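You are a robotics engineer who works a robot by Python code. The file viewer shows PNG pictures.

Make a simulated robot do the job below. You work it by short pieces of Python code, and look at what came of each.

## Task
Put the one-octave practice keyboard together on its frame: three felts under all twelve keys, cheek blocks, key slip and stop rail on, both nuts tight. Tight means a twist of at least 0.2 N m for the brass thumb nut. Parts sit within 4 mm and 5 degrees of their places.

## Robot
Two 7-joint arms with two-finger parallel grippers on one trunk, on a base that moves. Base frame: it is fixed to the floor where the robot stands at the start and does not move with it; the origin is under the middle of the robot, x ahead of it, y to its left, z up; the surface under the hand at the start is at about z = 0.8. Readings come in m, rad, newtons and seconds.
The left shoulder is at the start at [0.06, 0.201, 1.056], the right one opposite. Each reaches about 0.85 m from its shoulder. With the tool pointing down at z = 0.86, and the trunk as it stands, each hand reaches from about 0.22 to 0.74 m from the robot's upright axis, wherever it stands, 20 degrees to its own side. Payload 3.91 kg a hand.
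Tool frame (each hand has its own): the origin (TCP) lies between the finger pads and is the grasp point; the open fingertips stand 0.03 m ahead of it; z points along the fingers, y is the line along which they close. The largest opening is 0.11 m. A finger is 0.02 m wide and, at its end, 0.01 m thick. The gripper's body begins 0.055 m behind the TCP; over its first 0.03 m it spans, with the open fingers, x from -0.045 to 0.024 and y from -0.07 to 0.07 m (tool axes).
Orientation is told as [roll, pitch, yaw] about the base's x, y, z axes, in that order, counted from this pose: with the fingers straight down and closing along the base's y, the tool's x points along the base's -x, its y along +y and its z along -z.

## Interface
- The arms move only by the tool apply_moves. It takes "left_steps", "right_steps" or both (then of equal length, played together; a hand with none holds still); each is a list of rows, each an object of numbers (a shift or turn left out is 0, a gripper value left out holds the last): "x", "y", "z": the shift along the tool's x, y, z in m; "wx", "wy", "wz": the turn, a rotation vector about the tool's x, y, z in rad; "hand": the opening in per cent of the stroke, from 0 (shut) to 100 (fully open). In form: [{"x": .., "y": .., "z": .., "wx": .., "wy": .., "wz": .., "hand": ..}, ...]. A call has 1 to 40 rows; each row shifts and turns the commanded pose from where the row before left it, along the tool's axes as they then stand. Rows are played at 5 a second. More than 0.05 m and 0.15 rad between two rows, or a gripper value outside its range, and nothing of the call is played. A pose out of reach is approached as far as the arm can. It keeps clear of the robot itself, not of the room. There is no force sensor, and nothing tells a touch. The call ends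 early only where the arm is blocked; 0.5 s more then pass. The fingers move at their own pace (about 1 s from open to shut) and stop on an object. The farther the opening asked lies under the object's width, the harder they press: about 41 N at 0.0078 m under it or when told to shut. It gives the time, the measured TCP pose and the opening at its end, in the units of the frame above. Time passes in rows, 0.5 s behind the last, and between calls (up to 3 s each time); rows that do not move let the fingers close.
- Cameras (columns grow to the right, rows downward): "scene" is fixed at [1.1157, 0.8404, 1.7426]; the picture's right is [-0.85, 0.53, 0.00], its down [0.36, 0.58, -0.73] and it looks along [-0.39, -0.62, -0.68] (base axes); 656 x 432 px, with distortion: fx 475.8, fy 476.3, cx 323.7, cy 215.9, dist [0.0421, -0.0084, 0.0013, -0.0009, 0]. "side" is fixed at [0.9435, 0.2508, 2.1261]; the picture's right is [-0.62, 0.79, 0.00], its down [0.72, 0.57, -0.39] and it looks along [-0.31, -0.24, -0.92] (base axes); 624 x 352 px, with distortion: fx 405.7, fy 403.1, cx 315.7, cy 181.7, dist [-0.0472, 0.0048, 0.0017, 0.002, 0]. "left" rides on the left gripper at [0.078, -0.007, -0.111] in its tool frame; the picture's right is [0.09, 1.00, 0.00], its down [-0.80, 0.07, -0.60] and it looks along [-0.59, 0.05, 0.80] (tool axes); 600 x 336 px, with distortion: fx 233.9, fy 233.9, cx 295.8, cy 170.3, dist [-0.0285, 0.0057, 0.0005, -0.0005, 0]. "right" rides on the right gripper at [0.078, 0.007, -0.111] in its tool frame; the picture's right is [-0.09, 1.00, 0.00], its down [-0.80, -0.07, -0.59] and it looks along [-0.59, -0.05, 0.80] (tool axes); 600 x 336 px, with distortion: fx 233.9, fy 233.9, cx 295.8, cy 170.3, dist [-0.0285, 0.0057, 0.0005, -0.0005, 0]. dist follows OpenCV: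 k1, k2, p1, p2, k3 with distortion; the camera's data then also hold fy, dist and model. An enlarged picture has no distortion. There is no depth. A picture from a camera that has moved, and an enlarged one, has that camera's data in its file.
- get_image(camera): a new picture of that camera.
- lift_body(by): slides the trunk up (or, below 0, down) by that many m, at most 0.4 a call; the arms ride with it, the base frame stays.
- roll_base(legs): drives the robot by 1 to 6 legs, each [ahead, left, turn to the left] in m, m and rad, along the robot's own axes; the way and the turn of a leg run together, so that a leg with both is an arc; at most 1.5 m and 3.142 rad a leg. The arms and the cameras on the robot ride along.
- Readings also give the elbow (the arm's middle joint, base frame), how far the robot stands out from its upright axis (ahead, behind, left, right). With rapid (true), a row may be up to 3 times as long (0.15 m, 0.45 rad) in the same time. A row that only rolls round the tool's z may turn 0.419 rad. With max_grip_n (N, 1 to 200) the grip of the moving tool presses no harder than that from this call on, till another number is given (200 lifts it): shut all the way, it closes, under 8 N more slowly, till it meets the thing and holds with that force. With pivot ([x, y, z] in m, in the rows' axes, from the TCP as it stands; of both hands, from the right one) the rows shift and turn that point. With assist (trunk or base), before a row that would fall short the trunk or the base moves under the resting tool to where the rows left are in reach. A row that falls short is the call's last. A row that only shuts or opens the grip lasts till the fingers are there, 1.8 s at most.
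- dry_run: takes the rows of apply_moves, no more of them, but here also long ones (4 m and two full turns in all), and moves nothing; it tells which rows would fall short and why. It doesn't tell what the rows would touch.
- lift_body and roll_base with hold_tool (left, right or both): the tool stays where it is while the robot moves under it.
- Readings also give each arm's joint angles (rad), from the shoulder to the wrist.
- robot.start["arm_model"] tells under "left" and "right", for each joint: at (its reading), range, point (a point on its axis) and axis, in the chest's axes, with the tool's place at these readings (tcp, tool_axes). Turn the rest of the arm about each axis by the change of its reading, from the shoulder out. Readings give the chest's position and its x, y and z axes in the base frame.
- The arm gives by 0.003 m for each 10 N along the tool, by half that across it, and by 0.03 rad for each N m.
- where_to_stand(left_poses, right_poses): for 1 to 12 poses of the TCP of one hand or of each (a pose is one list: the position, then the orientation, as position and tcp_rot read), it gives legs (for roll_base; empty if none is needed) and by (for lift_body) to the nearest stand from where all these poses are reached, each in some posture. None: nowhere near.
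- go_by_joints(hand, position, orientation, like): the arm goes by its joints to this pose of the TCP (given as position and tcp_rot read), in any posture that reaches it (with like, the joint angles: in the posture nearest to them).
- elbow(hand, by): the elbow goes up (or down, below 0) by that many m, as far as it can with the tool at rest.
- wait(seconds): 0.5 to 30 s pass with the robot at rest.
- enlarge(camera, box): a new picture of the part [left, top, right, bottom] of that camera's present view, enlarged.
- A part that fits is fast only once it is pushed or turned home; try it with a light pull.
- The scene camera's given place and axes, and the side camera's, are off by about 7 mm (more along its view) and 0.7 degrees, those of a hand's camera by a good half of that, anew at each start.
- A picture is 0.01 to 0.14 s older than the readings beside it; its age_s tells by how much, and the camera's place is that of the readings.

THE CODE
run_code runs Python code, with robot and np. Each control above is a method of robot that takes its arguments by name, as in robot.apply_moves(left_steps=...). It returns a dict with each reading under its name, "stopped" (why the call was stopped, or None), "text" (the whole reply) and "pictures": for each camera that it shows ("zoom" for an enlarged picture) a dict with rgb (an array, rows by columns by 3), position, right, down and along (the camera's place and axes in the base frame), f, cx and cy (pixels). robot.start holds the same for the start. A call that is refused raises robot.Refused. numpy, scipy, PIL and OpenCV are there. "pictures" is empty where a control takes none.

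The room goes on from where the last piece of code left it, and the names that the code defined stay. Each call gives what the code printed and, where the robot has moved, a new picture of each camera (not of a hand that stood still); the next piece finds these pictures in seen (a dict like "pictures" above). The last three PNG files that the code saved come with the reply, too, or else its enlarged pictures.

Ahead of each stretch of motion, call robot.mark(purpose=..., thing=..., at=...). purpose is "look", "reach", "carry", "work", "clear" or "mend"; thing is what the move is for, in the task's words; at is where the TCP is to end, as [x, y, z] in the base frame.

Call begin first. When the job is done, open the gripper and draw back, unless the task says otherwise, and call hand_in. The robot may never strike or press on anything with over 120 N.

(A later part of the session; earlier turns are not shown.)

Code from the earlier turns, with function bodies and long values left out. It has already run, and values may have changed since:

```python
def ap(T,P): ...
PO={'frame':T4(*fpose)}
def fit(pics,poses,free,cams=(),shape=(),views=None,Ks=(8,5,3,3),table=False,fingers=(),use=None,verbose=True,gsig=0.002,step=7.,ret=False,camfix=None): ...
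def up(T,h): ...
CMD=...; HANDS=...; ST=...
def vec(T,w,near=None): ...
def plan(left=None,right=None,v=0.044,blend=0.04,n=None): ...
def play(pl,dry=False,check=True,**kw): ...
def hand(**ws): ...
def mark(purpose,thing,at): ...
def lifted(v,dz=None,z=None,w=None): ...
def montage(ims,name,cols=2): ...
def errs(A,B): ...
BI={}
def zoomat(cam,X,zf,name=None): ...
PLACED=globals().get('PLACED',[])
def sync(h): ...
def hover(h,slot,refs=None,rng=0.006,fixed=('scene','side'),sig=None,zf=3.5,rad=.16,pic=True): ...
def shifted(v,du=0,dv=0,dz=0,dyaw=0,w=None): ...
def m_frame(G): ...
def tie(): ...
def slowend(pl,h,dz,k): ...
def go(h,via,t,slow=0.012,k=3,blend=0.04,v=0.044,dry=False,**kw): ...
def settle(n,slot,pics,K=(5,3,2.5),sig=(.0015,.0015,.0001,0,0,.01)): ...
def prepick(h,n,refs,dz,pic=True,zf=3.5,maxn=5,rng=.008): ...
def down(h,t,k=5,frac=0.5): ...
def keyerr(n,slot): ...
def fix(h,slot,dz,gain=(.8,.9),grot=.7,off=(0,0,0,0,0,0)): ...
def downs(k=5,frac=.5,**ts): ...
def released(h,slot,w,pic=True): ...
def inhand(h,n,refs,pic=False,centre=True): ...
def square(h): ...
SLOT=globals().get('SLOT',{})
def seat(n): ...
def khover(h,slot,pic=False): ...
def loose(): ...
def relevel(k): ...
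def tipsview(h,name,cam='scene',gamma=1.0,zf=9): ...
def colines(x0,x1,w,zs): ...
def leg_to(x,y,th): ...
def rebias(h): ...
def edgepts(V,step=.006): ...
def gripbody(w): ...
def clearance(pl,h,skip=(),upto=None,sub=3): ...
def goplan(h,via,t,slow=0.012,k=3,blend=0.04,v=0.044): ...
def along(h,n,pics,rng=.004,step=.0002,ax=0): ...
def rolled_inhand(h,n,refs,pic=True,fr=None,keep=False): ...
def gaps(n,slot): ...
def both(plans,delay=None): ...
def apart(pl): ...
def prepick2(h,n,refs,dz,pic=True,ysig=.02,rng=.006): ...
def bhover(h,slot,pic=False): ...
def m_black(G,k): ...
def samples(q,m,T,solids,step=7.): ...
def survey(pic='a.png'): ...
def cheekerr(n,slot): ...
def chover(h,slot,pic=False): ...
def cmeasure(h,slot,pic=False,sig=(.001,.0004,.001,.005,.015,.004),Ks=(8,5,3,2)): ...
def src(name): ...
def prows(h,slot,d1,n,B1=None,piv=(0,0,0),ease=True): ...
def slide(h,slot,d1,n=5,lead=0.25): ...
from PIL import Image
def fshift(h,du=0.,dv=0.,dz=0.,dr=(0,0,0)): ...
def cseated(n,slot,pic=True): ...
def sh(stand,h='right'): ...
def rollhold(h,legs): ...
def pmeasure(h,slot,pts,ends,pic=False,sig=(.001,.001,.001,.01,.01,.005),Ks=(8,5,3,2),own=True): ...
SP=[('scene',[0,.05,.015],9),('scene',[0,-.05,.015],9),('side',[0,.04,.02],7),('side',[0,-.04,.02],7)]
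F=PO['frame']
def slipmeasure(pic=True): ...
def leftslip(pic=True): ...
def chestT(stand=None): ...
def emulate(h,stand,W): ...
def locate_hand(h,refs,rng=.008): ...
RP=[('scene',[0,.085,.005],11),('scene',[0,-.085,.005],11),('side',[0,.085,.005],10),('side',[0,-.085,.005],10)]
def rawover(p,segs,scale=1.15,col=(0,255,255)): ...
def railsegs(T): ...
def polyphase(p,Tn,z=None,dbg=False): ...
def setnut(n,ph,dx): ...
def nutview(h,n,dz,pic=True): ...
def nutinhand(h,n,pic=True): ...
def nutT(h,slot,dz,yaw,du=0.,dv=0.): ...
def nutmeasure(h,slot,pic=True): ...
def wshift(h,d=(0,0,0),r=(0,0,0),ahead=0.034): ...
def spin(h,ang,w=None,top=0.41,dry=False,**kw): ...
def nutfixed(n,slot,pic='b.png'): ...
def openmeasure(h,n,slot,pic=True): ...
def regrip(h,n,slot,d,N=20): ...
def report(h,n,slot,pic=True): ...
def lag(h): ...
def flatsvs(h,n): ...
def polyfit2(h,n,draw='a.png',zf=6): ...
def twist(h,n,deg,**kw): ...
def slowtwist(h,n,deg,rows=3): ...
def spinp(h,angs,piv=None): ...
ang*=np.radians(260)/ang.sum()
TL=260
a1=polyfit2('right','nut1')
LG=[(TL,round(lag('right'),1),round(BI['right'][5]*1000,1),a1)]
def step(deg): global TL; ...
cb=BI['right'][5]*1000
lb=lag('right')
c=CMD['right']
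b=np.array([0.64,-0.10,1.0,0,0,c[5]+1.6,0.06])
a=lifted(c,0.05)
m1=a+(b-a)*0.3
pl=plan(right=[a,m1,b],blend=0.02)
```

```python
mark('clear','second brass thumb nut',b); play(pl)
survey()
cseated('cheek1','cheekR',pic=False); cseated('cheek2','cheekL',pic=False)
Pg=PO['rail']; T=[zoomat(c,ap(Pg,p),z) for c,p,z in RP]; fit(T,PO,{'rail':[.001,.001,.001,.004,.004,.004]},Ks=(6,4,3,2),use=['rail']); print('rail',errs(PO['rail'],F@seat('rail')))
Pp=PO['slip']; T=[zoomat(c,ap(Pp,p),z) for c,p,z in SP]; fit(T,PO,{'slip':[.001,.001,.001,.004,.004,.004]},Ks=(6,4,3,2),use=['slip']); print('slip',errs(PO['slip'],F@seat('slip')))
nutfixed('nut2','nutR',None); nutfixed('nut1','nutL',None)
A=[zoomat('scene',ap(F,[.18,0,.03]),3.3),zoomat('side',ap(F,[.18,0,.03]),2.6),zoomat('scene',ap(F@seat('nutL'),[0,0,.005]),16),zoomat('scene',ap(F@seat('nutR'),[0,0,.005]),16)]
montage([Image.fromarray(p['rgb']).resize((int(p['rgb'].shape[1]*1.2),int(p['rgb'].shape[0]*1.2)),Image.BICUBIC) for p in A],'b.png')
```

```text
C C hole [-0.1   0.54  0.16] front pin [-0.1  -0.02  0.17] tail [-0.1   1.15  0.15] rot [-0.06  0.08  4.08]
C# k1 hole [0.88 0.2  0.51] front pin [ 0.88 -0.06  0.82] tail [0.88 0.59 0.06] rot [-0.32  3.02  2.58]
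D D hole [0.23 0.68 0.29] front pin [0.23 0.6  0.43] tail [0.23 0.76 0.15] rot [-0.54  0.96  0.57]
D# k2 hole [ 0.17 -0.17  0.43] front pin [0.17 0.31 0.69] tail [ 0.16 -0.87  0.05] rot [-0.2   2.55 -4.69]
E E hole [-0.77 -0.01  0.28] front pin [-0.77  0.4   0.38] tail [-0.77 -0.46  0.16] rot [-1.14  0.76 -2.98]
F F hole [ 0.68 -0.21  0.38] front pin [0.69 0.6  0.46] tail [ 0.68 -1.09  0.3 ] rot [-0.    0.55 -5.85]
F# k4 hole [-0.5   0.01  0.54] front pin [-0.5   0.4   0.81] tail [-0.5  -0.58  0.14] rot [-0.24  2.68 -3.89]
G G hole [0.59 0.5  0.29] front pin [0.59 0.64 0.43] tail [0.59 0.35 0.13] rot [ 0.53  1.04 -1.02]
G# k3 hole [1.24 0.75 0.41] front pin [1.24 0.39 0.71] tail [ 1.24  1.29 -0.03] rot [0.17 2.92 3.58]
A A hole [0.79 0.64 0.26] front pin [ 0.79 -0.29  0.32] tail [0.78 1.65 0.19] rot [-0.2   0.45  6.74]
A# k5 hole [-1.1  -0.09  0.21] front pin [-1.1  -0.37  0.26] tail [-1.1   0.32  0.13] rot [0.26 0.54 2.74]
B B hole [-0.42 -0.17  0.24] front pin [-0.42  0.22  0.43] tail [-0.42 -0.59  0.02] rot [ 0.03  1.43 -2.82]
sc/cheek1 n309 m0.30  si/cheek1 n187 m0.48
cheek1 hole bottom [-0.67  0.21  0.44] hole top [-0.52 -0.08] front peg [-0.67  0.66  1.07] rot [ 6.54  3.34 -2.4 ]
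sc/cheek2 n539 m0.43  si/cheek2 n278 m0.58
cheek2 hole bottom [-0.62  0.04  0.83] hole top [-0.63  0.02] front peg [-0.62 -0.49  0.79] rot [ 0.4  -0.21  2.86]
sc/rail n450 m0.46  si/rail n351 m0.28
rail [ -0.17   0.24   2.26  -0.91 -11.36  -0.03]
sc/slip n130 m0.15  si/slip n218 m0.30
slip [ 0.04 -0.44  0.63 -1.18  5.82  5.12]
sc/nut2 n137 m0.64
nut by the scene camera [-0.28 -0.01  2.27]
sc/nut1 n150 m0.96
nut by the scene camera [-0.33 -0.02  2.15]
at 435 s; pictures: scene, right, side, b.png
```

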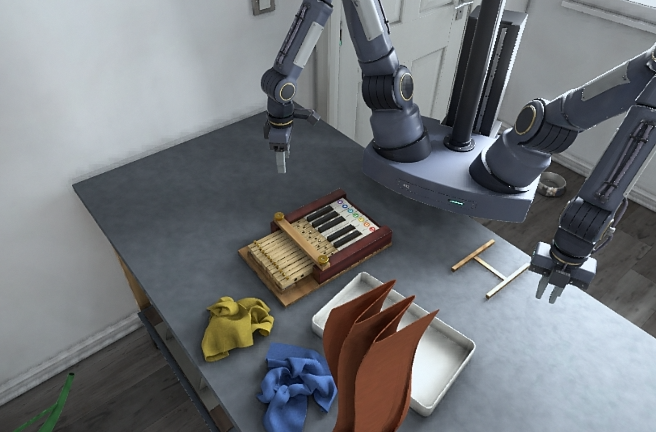

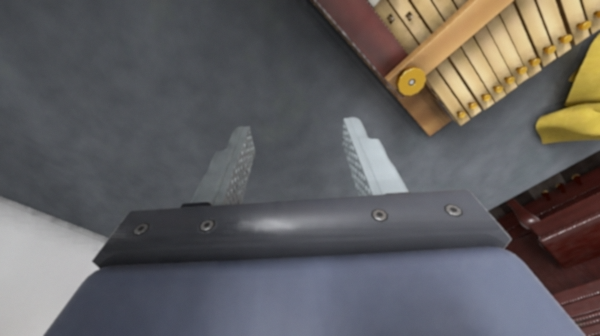

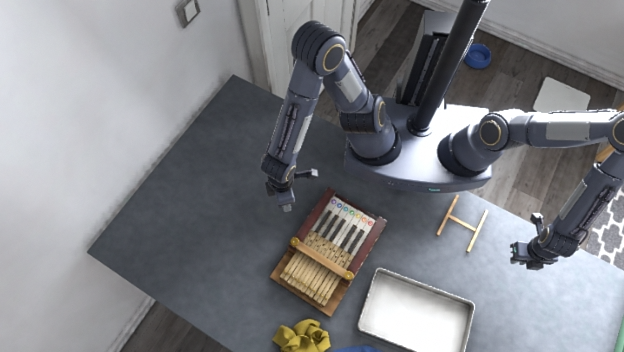

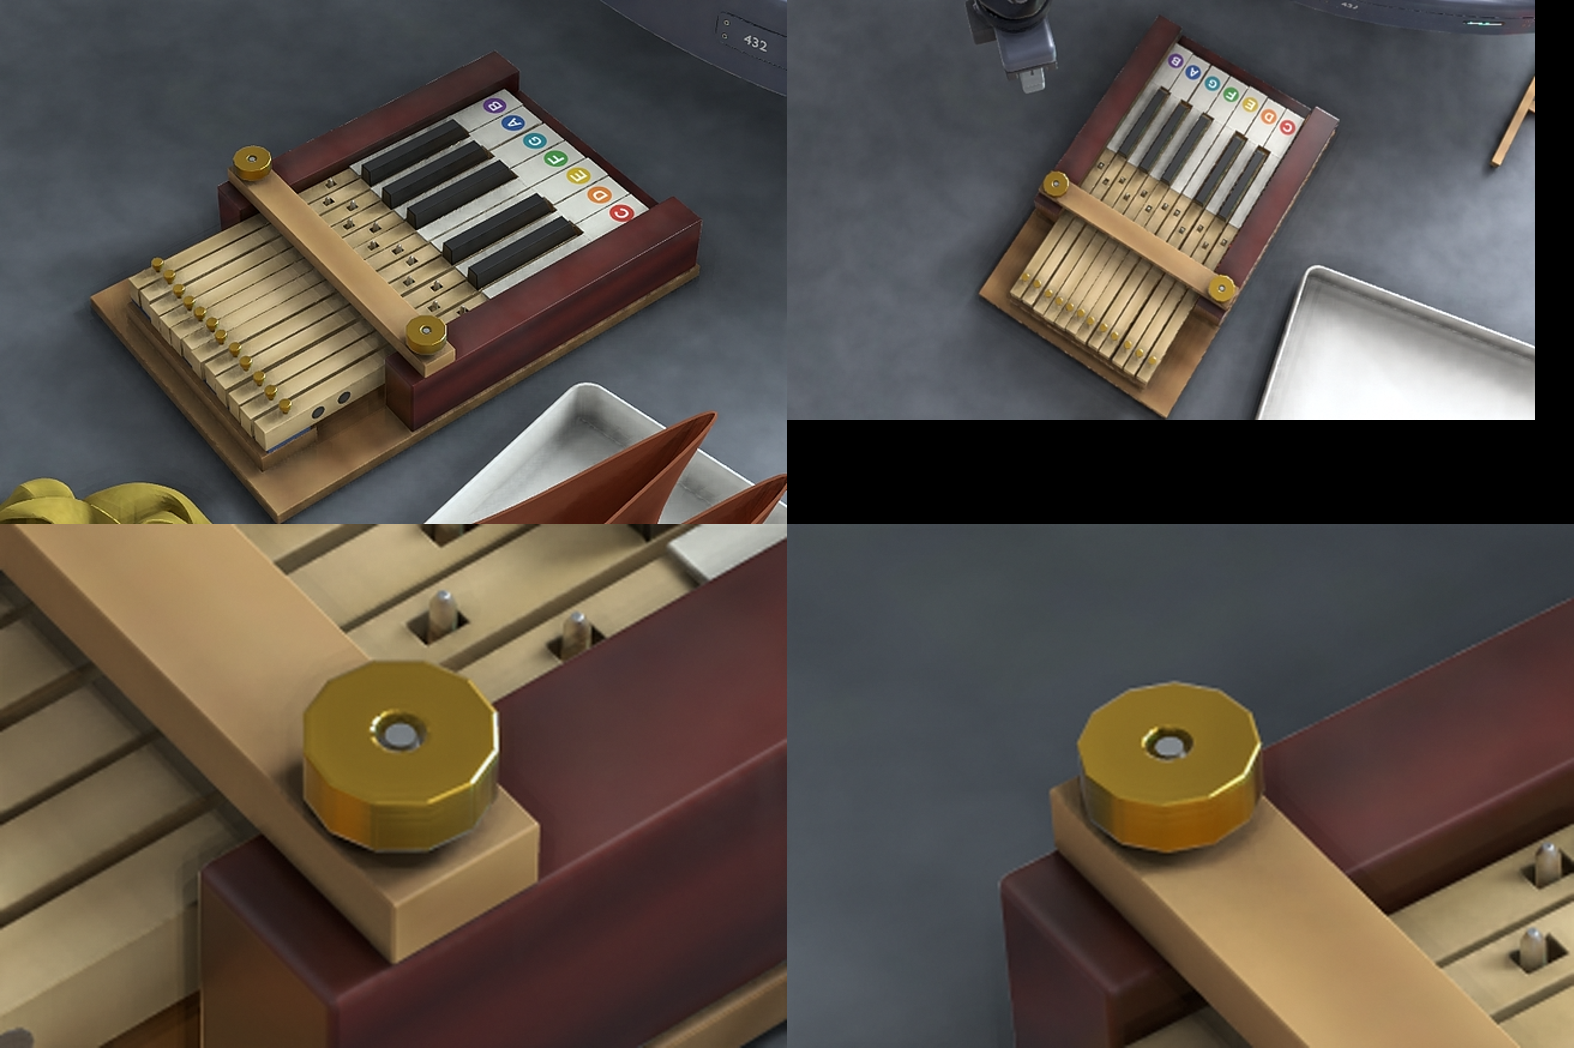

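```python
for n in ('nut2','nut1'):
    for cam in ('scene','side'):
        A=zoomat(cam,ap(PO[n],[0,0,.008]),24); print(n,cam,polyphase(A,PO[n]))
ims=[]
for cam in ('scene','side'):
    s0=robot.start['pictures'][cam]['rgb']; s1=robot.get_image(camera=cam)['pictures'][cam]['rgb']
    ims+=[Image.fromarray(x).resize((int(x.shape[1]*1.2),int(x.shape[0]*1.2)),Image.BICUBIC) for x in (s0,s1)]
montage(ims,'a.png'); print(HANDS['left'][1],HANDS['right'][1],np.round(HANDS['left'][0][:3,3],3),np.round(HANDS['right'][0][:3,3],3))
```

```text
nut2 scene (np.float64(13.5), array([12.622 , -0.023 , -0.0849]), np.float64(0.06666635211351452))
nut2 side (np.float64(13.5), array([12.5487,  0.0706,  0.2015]), np.float64(0.048697359605480266))
nut1 scene (np.float64(29.000000000000004), array([12.5264, -0.0262, -0.0587]), np.float64(0.06918522694693806))
nut1 side (np.float64(29.500000000000004), array([12.5361,  0.0094,  0.2826]), np.float64(0.060494664046461394))
0.0158 0.0597 [0.366 0.564 0.949] [ 0.654 -0.097  1.   ]
at 435 s; pictures: a.png
```

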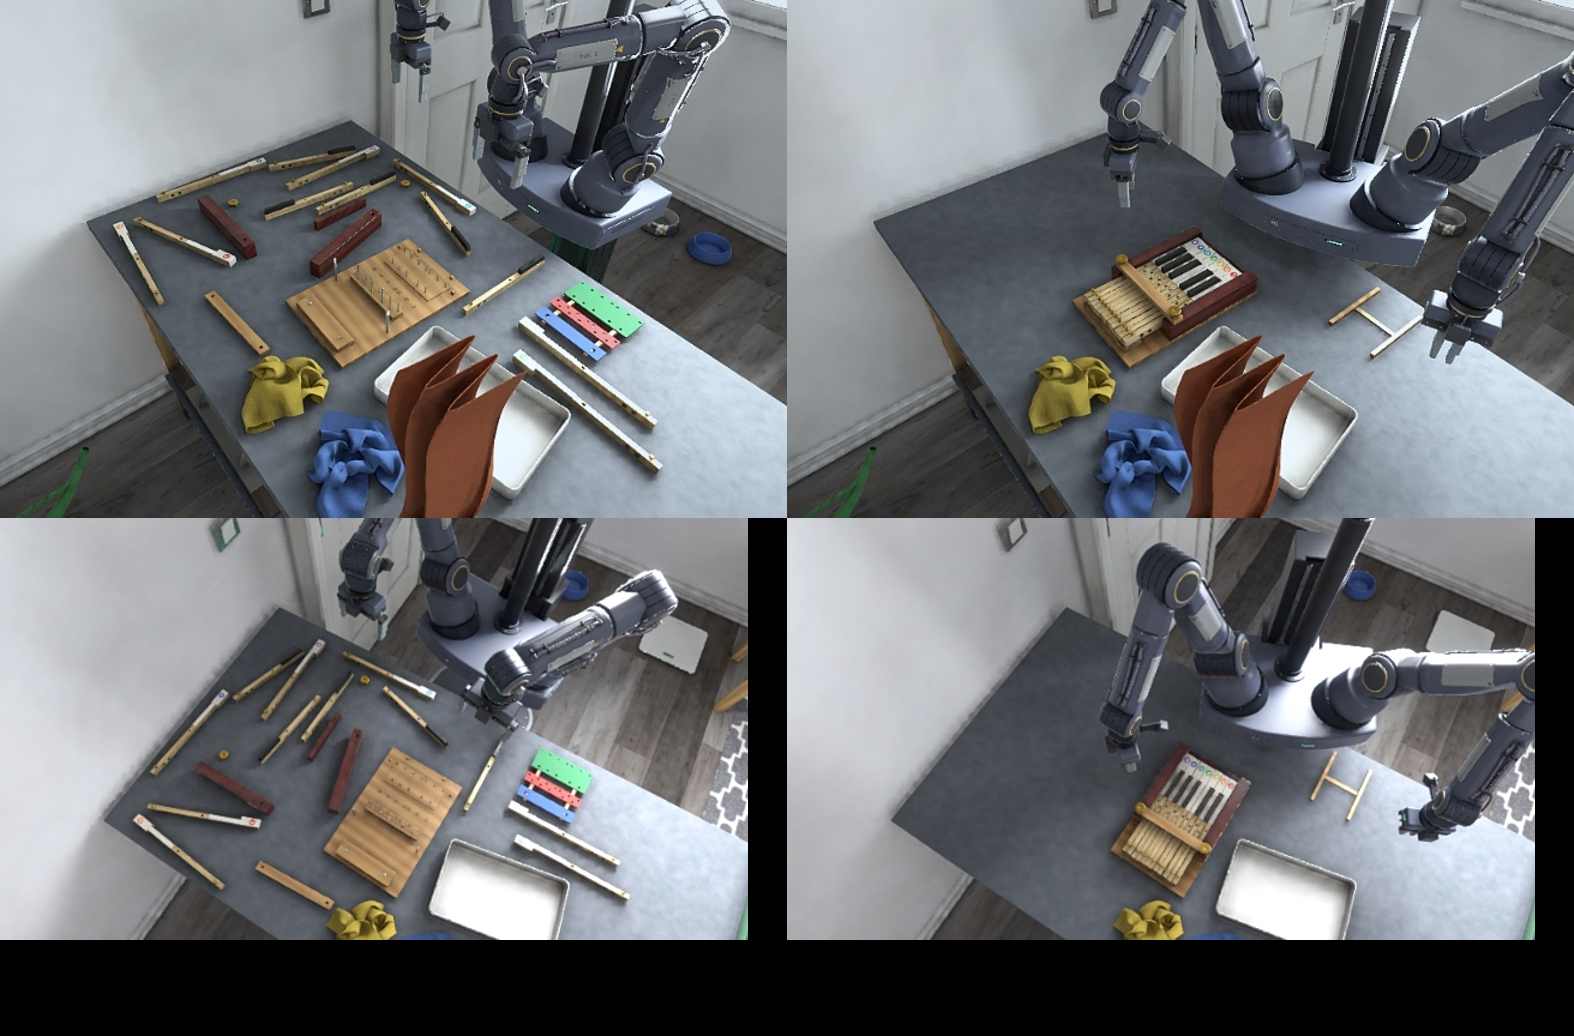

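Request:
hand_in()

```text
Handed in.
```

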